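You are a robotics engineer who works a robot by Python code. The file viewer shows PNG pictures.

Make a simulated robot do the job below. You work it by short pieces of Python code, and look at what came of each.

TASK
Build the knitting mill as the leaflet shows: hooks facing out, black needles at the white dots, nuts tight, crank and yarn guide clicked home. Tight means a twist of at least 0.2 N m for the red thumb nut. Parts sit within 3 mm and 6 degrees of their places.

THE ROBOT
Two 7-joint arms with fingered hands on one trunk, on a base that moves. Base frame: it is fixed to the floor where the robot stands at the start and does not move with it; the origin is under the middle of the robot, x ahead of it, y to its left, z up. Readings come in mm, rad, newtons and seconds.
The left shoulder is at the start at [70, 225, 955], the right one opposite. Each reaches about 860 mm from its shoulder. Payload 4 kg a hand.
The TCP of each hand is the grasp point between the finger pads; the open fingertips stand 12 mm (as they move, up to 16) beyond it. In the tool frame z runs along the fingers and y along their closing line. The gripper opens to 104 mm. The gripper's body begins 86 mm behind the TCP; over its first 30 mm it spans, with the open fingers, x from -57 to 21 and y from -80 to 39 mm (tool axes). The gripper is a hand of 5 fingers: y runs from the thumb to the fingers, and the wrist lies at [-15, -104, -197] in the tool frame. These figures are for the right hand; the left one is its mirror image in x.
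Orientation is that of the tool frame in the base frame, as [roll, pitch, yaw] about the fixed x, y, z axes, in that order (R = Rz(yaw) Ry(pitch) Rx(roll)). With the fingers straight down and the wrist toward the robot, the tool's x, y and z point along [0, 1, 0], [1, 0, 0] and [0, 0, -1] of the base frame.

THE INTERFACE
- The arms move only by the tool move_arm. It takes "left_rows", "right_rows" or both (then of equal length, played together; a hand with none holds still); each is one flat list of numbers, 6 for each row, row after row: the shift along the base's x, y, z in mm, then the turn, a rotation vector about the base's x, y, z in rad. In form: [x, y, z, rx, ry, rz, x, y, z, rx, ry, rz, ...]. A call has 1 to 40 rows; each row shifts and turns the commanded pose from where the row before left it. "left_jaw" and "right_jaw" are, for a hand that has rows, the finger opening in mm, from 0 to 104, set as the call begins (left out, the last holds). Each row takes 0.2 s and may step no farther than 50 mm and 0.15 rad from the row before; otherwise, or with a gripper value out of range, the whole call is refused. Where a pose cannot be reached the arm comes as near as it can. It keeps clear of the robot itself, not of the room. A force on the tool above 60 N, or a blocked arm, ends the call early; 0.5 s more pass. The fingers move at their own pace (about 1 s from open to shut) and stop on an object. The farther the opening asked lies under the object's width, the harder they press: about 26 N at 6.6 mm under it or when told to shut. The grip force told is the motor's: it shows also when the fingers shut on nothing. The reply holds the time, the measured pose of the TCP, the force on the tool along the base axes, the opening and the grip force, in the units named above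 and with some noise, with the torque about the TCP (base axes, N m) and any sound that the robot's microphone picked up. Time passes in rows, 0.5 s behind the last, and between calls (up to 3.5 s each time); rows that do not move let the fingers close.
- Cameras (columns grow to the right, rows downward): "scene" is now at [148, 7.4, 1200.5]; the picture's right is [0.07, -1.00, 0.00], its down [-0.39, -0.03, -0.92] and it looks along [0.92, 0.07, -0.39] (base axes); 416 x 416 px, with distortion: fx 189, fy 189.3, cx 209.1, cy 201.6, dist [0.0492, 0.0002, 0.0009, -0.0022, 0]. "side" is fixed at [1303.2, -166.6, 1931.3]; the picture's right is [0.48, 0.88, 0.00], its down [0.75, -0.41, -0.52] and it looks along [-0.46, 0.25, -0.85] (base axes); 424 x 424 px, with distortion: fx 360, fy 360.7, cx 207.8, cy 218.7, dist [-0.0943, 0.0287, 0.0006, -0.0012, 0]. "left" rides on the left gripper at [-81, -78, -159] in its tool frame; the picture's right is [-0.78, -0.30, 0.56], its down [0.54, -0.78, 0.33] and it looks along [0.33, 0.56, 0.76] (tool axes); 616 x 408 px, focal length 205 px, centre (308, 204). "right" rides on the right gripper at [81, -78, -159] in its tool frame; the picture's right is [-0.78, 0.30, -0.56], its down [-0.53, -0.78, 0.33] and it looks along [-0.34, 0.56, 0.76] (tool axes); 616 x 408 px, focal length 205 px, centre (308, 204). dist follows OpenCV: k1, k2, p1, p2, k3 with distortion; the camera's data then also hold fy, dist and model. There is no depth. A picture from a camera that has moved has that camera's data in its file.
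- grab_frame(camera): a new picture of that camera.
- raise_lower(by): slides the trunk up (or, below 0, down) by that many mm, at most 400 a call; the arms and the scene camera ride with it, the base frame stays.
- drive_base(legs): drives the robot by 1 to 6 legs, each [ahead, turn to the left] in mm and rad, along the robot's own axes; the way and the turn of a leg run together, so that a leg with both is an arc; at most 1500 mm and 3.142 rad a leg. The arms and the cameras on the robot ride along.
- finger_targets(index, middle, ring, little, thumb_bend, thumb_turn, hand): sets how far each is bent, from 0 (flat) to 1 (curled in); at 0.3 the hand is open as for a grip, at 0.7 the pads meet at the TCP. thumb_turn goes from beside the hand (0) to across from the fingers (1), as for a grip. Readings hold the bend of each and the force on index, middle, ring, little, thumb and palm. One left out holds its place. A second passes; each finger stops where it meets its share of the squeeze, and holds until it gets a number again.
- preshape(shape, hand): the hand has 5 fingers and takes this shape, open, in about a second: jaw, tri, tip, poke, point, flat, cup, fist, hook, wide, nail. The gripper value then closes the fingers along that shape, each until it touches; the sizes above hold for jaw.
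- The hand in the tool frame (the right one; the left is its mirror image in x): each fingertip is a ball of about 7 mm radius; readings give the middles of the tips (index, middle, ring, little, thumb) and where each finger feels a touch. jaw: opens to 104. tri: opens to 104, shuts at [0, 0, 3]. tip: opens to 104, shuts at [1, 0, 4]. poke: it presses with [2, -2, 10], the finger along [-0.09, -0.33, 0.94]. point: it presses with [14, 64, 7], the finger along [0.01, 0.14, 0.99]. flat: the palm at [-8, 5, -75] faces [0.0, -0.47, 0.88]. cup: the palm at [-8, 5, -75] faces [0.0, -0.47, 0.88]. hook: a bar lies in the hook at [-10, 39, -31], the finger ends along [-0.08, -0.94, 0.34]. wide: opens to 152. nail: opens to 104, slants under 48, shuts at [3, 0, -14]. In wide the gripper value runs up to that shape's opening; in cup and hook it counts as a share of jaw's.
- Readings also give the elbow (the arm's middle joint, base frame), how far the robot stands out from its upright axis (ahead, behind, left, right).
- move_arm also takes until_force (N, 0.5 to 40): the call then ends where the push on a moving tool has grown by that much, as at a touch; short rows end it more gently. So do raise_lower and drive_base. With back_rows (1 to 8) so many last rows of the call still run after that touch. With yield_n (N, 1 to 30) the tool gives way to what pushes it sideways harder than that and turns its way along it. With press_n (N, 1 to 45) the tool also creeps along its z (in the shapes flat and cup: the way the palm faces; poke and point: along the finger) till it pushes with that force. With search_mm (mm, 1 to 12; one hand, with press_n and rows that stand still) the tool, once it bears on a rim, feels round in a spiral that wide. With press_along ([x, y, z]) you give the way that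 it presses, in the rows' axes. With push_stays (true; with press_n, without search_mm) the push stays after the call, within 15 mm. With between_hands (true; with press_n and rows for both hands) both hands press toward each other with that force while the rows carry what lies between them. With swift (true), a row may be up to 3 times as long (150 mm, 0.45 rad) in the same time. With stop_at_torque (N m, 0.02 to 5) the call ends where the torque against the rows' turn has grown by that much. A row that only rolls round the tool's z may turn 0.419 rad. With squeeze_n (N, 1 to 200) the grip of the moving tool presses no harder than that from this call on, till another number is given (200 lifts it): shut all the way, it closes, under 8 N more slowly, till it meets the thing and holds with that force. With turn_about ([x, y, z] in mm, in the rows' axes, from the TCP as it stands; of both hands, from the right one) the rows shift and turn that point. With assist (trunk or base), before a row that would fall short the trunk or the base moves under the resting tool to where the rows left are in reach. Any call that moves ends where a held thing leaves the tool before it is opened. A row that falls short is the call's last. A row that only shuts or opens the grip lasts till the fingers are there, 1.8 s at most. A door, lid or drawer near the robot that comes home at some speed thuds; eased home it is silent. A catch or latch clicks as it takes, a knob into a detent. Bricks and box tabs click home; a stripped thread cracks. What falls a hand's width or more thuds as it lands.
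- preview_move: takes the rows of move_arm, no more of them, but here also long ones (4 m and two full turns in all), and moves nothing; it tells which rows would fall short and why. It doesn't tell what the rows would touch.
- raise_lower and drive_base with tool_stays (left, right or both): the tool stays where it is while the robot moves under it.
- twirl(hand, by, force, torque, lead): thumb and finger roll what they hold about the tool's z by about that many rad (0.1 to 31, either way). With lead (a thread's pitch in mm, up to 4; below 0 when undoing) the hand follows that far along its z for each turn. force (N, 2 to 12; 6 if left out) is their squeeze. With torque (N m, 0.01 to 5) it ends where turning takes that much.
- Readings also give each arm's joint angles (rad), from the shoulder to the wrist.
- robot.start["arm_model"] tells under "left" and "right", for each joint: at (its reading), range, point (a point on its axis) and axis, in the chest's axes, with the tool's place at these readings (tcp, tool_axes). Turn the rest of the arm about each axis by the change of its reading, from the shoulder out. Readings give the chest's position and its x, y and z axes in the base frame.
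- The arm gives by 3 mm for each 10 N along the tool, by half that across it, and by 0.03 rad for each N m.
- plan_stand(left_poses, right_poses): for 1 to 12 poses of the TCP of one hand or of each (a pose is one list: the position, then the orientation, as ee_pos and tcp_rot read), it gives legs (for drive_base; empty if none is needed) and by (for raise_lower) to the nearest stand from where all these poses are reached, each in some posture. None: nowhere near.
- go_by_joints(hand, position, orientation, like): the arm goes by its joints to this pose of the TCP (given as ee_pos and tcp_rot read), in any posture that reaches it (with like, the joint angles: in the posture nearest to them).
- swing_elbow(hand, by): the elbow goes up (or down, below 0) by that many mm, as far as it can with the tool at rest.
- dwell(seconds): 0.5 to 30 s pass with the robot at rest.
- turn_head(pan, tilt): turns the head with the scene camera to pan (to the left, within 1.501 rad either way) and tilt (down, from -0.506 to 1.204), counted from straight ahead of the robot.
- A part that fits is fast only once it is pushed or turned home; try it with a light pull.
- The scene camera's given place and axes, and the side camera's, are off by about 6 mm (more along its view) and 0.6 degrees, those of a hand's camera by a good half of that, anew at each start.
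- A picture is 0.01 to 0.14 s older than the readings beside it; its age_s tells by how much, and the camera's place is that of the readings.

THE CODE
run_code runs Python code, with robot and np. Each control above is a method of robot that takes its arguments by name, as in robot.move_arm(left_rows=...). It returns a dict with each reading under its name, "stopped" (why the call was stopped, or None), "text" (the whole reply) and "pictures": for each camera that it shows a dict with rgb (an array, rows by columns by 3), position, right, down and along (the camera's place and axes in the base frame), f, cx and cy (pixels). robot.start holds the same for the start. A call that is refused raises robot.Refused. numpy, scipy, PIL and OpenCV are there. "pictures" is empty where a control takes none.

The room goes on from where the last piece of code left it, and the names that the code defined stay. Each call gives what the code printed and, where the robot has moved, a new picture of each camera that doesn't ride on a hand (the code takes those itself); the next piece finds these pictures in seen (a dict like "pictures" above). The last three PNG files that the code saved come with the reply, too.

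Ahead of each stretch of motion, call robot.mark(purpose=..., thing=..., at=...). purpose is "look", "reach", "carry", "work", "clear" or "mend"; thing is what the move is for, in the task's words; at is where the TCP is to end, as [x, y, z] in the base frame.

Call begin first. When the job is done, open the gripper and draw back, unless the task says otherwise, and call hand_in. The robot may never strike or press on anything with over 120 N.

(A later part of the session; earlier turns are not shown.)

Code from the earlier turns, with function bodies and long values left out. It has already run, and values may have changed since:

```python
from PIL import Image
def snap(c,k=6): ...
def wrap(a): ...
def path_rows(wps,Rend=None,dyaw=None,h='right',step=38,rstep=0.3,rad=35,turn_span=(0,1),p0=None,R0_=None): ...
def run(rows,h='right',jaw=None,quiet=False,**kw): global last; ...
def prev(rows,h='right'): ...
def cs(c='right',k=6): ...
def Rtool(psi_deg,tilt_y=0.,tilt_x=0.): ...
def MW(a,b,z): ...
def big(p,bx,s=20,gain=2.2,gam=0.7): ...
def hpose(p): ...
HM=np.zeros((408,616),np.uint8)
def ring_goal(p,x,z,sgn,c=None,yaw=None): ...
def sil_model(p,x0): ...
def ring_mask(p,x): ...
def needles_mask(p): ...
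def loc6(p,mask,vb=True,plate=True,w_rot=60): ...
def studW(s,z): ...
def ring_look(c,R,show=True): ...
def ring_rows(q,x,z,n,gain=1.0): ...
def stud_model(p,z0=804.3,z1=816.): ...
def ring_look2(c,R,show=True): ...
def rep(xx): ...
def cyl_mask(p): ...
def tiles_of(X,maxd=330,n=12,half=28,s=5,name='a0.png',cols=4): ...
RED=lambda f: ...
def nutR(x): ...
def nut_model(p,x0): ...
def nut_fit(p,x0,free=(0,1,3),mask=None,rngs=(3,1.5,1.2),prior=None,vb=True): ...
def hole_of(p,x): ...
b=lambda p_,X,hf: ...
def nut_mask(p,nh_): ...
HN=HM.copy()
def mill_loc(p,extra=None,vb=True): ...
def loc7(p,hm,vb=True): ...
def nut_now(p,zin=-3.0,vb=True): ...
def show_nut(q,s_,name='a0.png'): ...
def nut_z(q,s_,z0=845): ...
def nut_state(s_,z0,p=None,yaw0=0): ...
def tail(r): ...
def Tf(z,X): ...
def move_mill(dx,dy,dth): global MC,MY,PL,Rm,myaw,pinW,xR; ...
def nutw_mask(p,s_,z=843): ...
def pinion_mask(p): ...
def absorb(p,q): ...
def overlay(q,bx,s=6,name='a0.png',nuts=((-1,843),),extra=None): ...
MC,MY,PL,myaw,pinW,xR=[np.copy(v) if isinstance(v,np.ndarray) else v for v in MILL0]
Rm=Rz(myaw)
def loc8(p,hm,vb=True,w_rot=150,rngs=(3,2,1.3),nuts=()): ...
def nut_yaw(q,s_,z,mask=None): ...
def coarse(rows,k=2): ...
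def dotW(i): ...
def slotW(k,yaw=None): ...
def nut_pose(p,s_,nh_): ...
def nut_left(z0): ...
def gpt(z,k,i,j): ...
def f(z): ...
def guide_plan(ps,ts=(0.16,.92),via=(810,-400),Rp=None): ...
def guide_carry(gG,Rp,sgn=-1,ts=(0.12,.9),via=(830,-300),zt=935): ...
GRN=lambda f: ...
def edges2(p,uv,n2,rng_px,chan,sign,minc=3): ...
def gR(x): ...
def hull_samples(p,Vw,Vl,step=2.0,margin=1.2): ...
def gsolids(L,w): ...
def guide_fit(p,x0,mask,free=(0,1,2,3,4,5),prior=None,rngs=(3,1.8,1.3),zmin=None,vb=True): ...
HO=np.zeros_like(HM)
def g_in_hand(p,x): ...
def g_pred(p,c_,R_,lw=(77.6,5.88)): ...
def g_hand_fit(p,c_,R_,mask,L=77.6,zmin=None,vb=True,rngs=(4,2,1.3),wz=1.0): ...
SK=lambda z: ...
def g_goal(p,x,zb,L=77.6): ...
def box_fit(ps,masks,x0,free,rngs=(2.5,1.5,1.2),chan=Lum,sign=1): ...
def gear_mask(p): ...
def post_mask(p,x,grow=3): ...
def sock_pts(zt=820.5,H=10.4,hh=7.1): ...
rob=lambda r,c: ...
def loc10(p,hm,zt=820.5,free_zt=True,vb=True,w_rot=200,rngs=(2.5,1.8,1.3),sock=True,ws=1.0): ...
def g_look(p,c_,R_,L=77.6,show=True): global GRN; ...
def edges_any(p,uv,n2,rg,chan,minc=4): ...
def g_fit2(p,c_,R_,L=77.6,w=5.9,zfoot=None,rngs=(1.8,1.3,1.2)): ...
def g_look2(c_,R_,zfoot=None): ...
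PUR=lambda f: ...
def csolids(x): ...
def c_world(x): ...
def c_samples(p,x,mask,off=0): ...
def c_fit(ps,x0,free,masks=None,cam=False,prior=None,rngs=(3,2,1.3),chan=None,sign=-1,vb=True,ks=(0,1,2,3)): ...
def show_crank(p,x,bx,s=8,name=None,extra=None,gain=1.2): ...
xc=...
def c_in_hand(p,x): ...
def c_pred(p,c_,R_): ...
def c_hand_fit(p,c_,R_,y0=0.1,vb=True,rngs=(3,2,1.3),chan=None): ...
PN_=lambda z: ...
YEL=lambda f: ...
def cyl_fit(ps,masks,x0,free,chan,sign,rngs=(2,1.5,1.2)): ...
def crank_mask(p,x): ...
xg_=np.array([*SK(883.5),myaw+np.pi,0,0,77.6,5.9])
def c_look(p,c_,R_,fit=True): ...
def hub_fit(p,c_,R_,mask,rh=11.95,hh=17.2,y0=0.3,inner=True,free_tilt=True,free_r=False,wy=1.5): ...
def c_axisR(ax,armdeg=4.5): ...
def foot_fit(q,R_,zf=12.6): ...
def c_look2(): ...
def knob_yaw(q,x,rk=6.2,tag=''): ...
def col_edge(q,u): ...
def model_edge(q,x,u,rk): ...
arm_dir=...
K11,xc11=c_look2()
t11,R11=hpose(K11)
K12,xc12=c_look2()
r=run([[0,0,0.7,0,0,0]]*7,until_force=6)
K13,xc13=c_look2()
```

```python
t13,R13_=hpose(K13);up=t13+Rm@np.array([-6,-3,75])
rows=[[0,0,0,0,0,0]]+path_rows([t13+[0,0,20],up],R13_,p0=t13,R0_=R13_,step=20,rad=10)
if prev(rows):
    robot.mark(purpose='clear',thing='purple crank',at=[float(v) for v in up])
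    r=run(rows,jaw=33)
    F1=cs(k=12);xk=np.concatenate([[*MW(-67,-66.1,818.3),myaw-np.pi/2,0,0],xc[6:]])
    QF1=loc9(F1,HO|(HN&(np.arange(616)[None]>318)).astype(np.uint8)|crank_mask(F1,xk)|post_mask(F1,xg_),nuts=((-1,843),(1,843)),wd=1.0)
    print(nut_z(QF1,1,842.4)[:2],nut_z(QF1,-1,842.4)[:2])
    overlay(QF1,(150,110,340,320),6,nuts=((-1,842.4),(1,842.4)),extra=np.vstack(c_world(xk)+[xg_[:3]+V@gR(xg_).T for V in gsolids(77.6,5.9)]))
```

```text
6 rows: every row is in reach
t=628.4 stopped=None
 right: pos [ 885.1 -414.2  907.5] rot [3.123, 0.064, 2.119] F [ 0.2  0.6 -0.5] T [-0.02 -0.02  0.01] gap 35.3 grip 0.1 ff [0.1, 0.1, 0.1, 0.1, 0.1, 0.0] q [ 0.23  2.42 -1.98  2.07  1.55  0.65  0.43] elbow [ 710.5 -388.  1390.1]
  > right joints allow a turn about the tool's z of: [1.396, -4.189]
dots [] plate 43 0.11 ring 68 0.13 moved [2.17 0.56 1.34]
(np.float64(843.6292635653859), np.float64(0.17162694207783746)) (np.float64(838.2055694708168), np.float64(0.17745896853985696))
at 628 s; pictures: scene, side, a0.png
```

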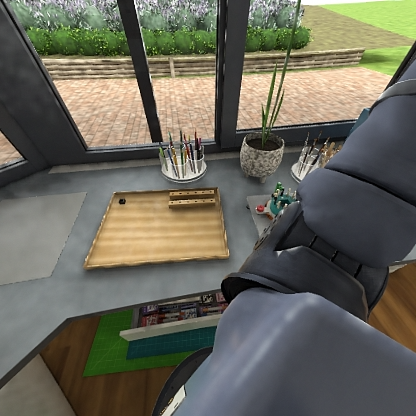

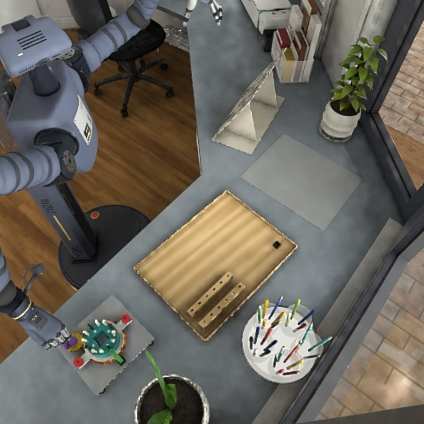

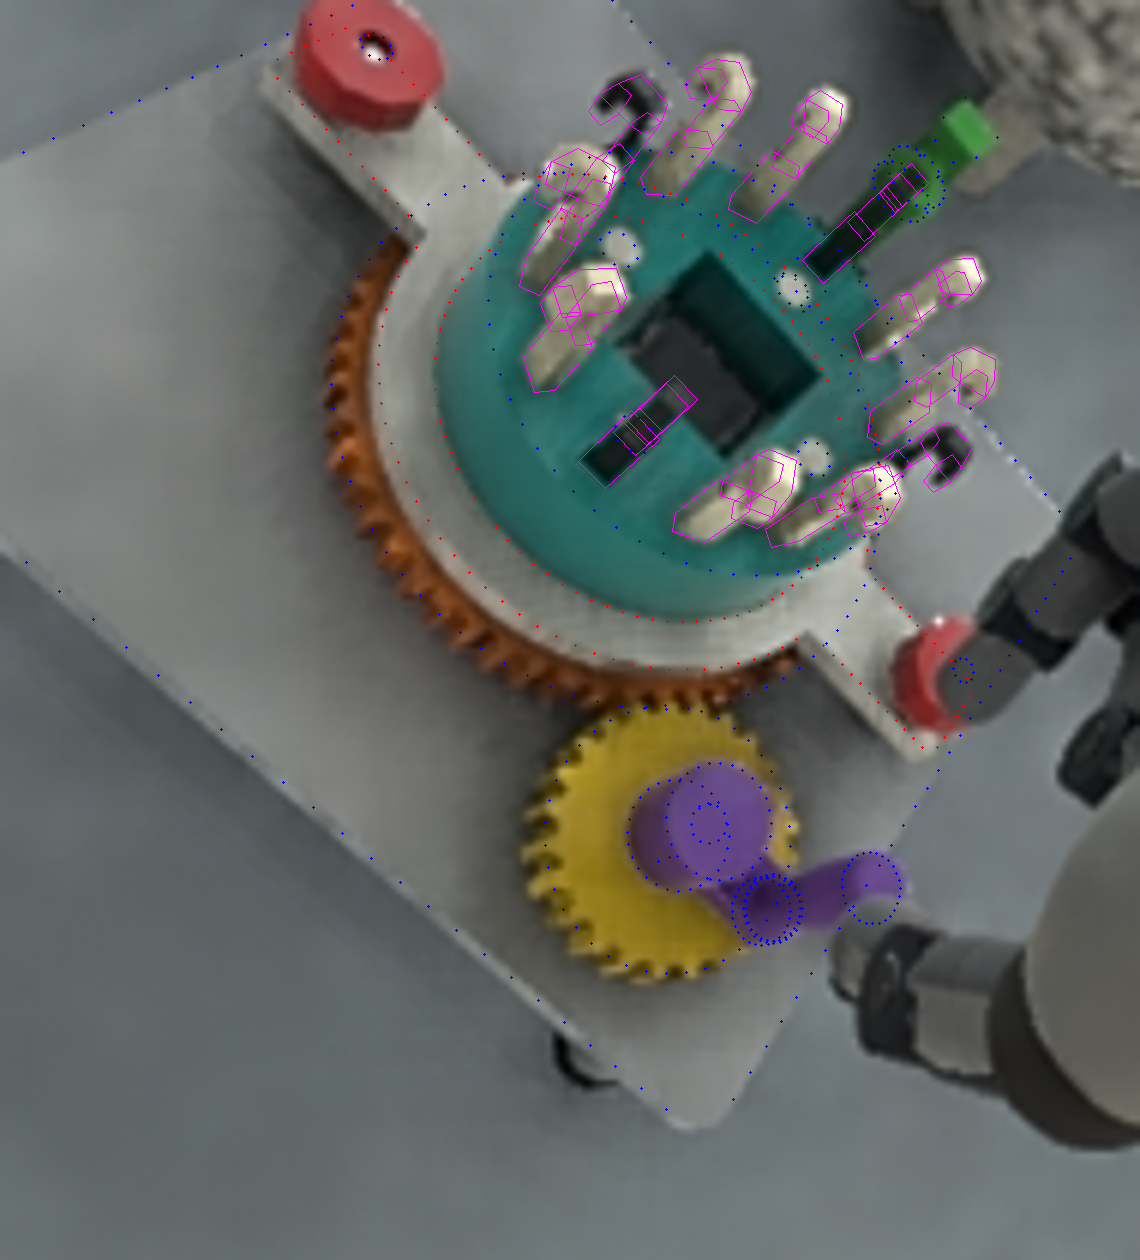

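```python
xx=xk.copy();xx[6:8]=[11.95,17.8]
xf=c_fit([QF1],xx,[0,1,2,3],masks=[HO],rngs=(2,1.5,1.3),prior=lambda y:((y[:3]-MW(-67,-66.1,0))[:2])*1.5)
print('crank foot',((xf[:3]-MW(-67,-66.1,0))@Rm).round(2),'arm off by',np.degrees(wrap(xf[3]-myaw+np.pi/2)).round(1))
tF,RF=hpose(QF1)
for off,ps in (((-25,-70,95),30),((-10,-80,90),30),((0,-60,100),20)):
    end=tF+Rm@np.array(off,float);rows=path_rows([tF+[0,0,30],end],Rtool(ps),p0=tF,R0_=RF,step=30,rad=25)
    if prev(rows): break
else: rows=None
if rows:
    robot.mark(purpose='clear',thing='knitting mill',at=[float(v) for v in end])
    r=run(rows,jaw=104)
    F2=cs(k=10);Image.fromarray(big(F2,(100,60,380,340),4,gain=1.15,gam=.9)).save('a0.png')
    sd4=snap('side',12);Image.fromarray(big(sd4,b(sd4,MC-[0,0,25],50),10,gain=1.1,gam=.9)).save('a1.png')
```

```text
n [51] med 0.14 
crank foot [ -0.12   0.06 819.17] arm off by 1.2
6 rows: every row is in reach
t=630.1 stopped=None
 right: pos [ 883.3 -488.9 1002.7] rot [3.136, 0.005, 2.464] F [-0.1  0.1  0.8] T [ 0.05  0.02 -0.01] gap 97.7 grip 0.1 ff [0.1, 0.0, 0.0, 0.0, 0.1, 0.0] q [ 0.06  2.41 -2.18  1.68  1.05  1.27  0.76] elbow [ 728.8 -351.6 1391.1]
  > right joints allow a turn about the tool's z of: [2.094, -3.316]
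at 644 s; pictures: scene, side, a0.png, a1.png
```

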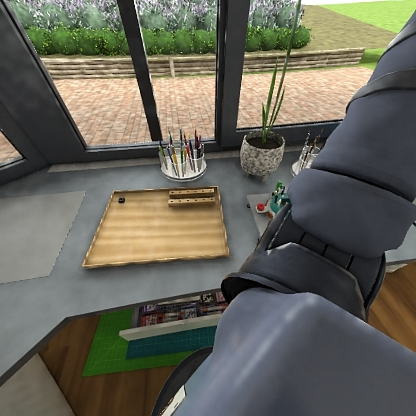

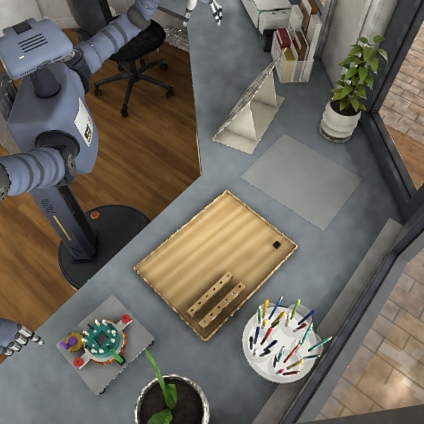

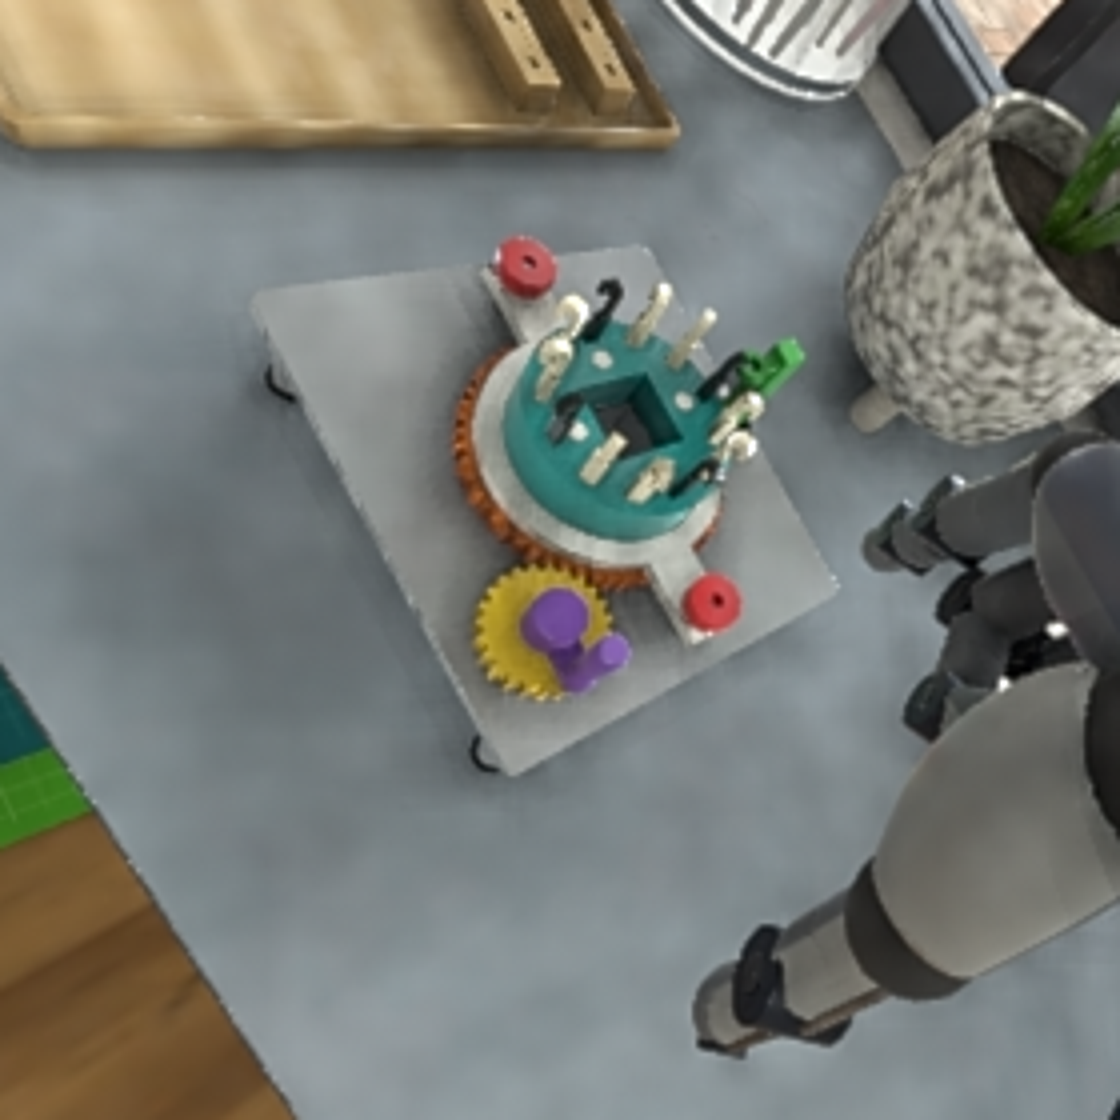

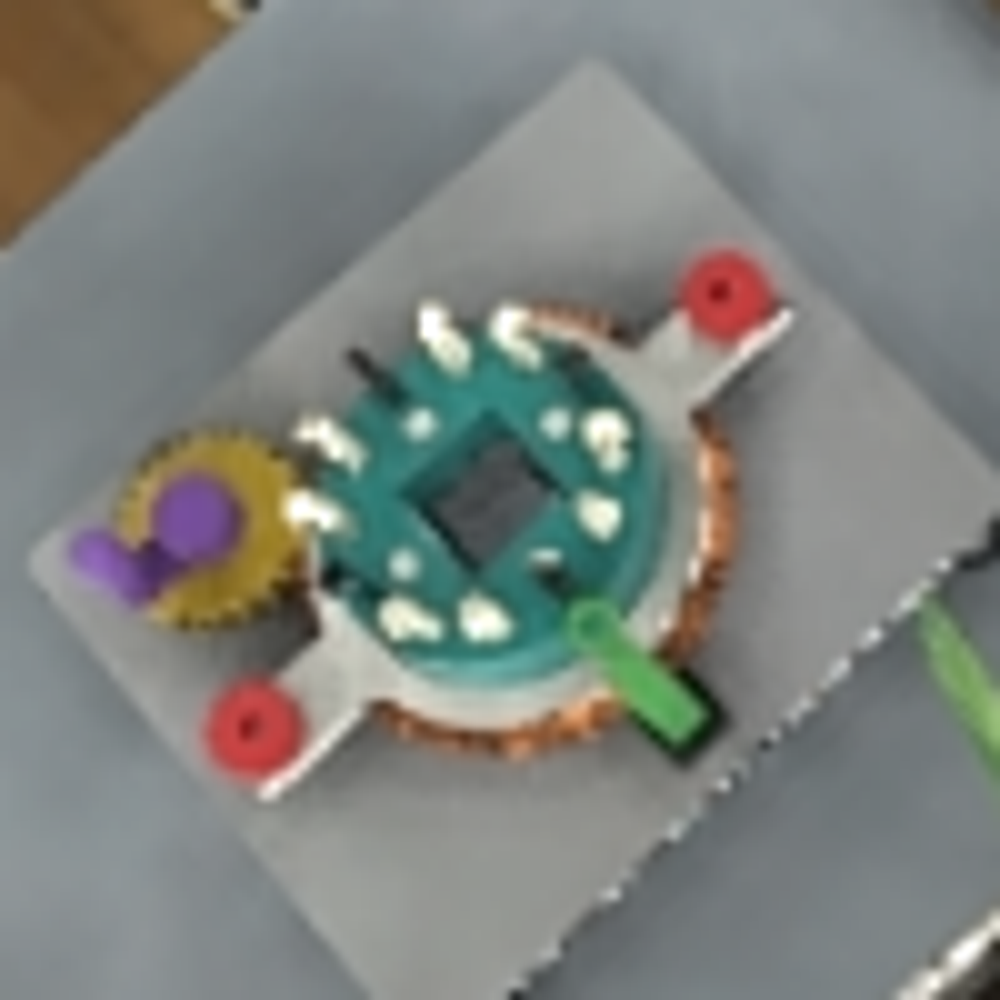

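```python
s0=robot.start['pictures']['side']['rgb'];s1=sd4['rgb']
Image.fromarray(np.hstack([s0,s1])).resize((1696,848),Image.BICUBIC).save('a0.png')
QF2=loc9(F2,np.zeros_like(HM)|crank_mask(F2,xk)|post_mask(F2,xg_)|(np.arange(616)[None]>312).astype(np.uint8),nuts=((-1,843),(1,843)),wd=1.0)
print(nut_z(QF2,1,842.4)[:2],nut_z(QF2,-1,842.4)[:2])
overlay(QF2,(195,110,315,245),9,name='a1.png',nuts=((-1,842.4),(1,842.4)),extra=np.vstack(c_world(xf)+[xg_[:3]+V@gR(xg_).T for V in gsolids(77.6,5.9)]))
```

```text
dots [-0.14, -0.04, -0.3, 0.05] plate 65 0.06 ring 60 0.11 moved [0.26 0.53 0.43]
(np.float64(842.7744501087118), np.float64(0.2902234811291875)) (np.float64(841.9379250662585), np.float64(0.32724891509937976))
at 644 s; pictures: a0.png, a1.png
```

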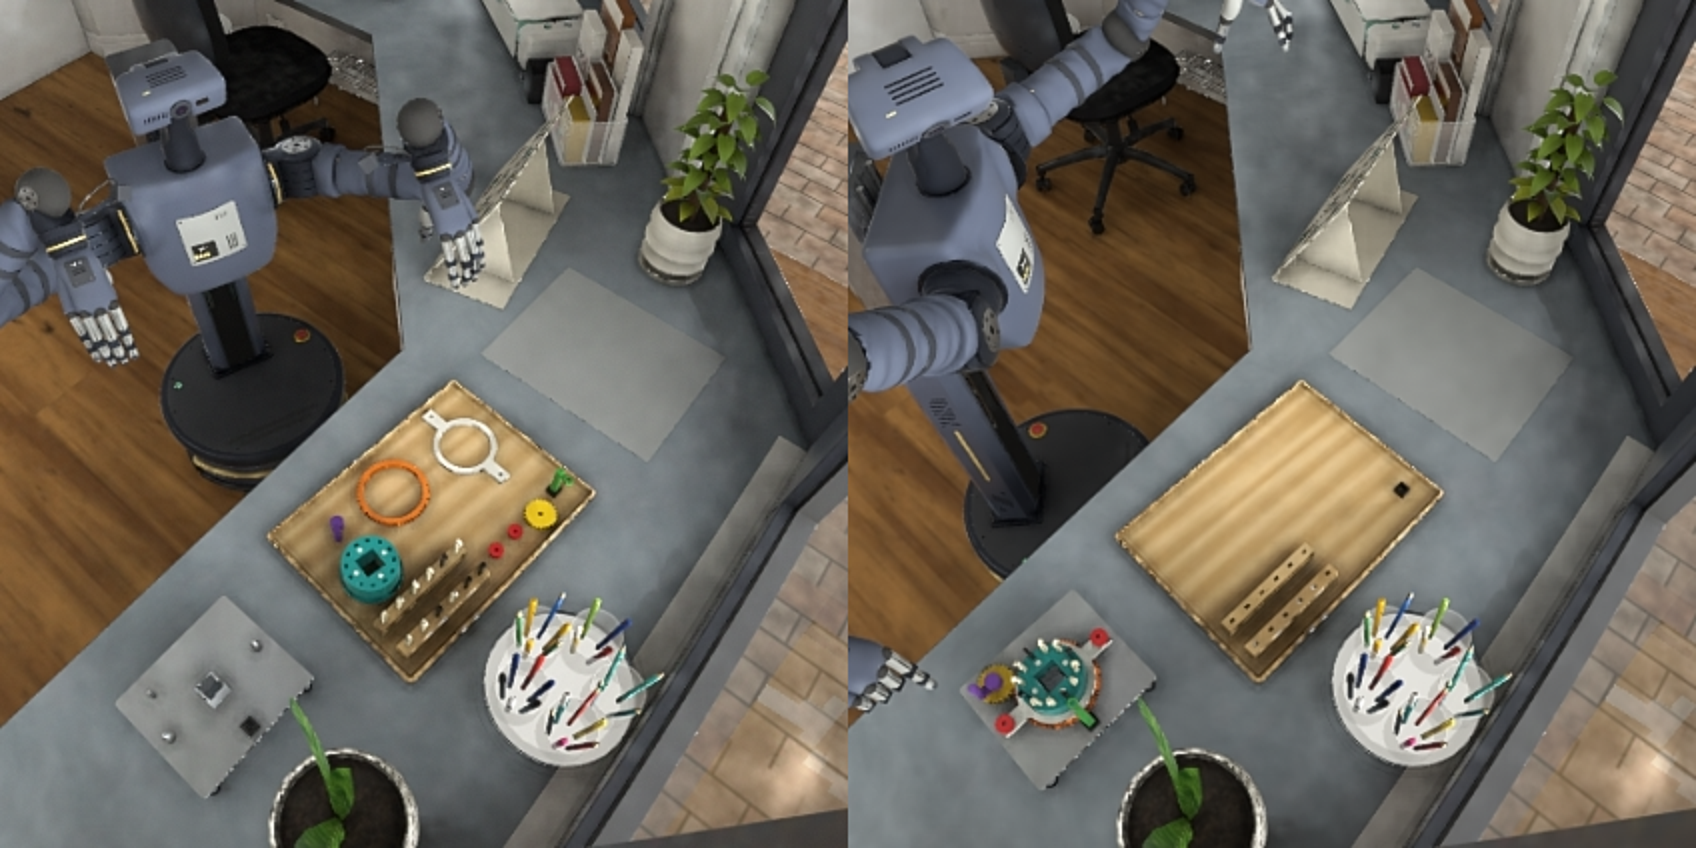

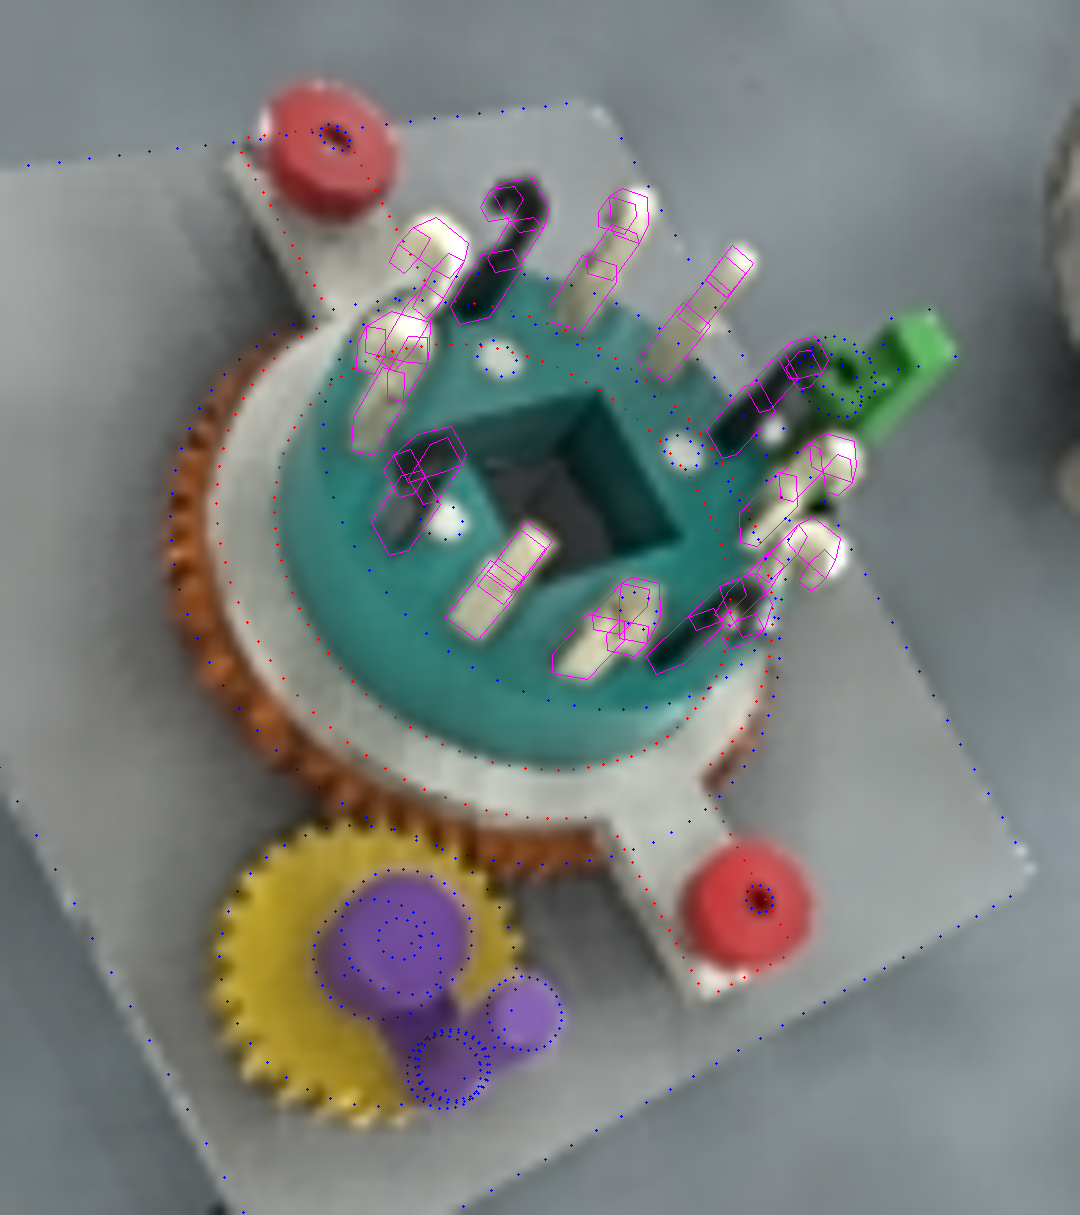

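Request:
hand_in()

```text
Handed in.
```

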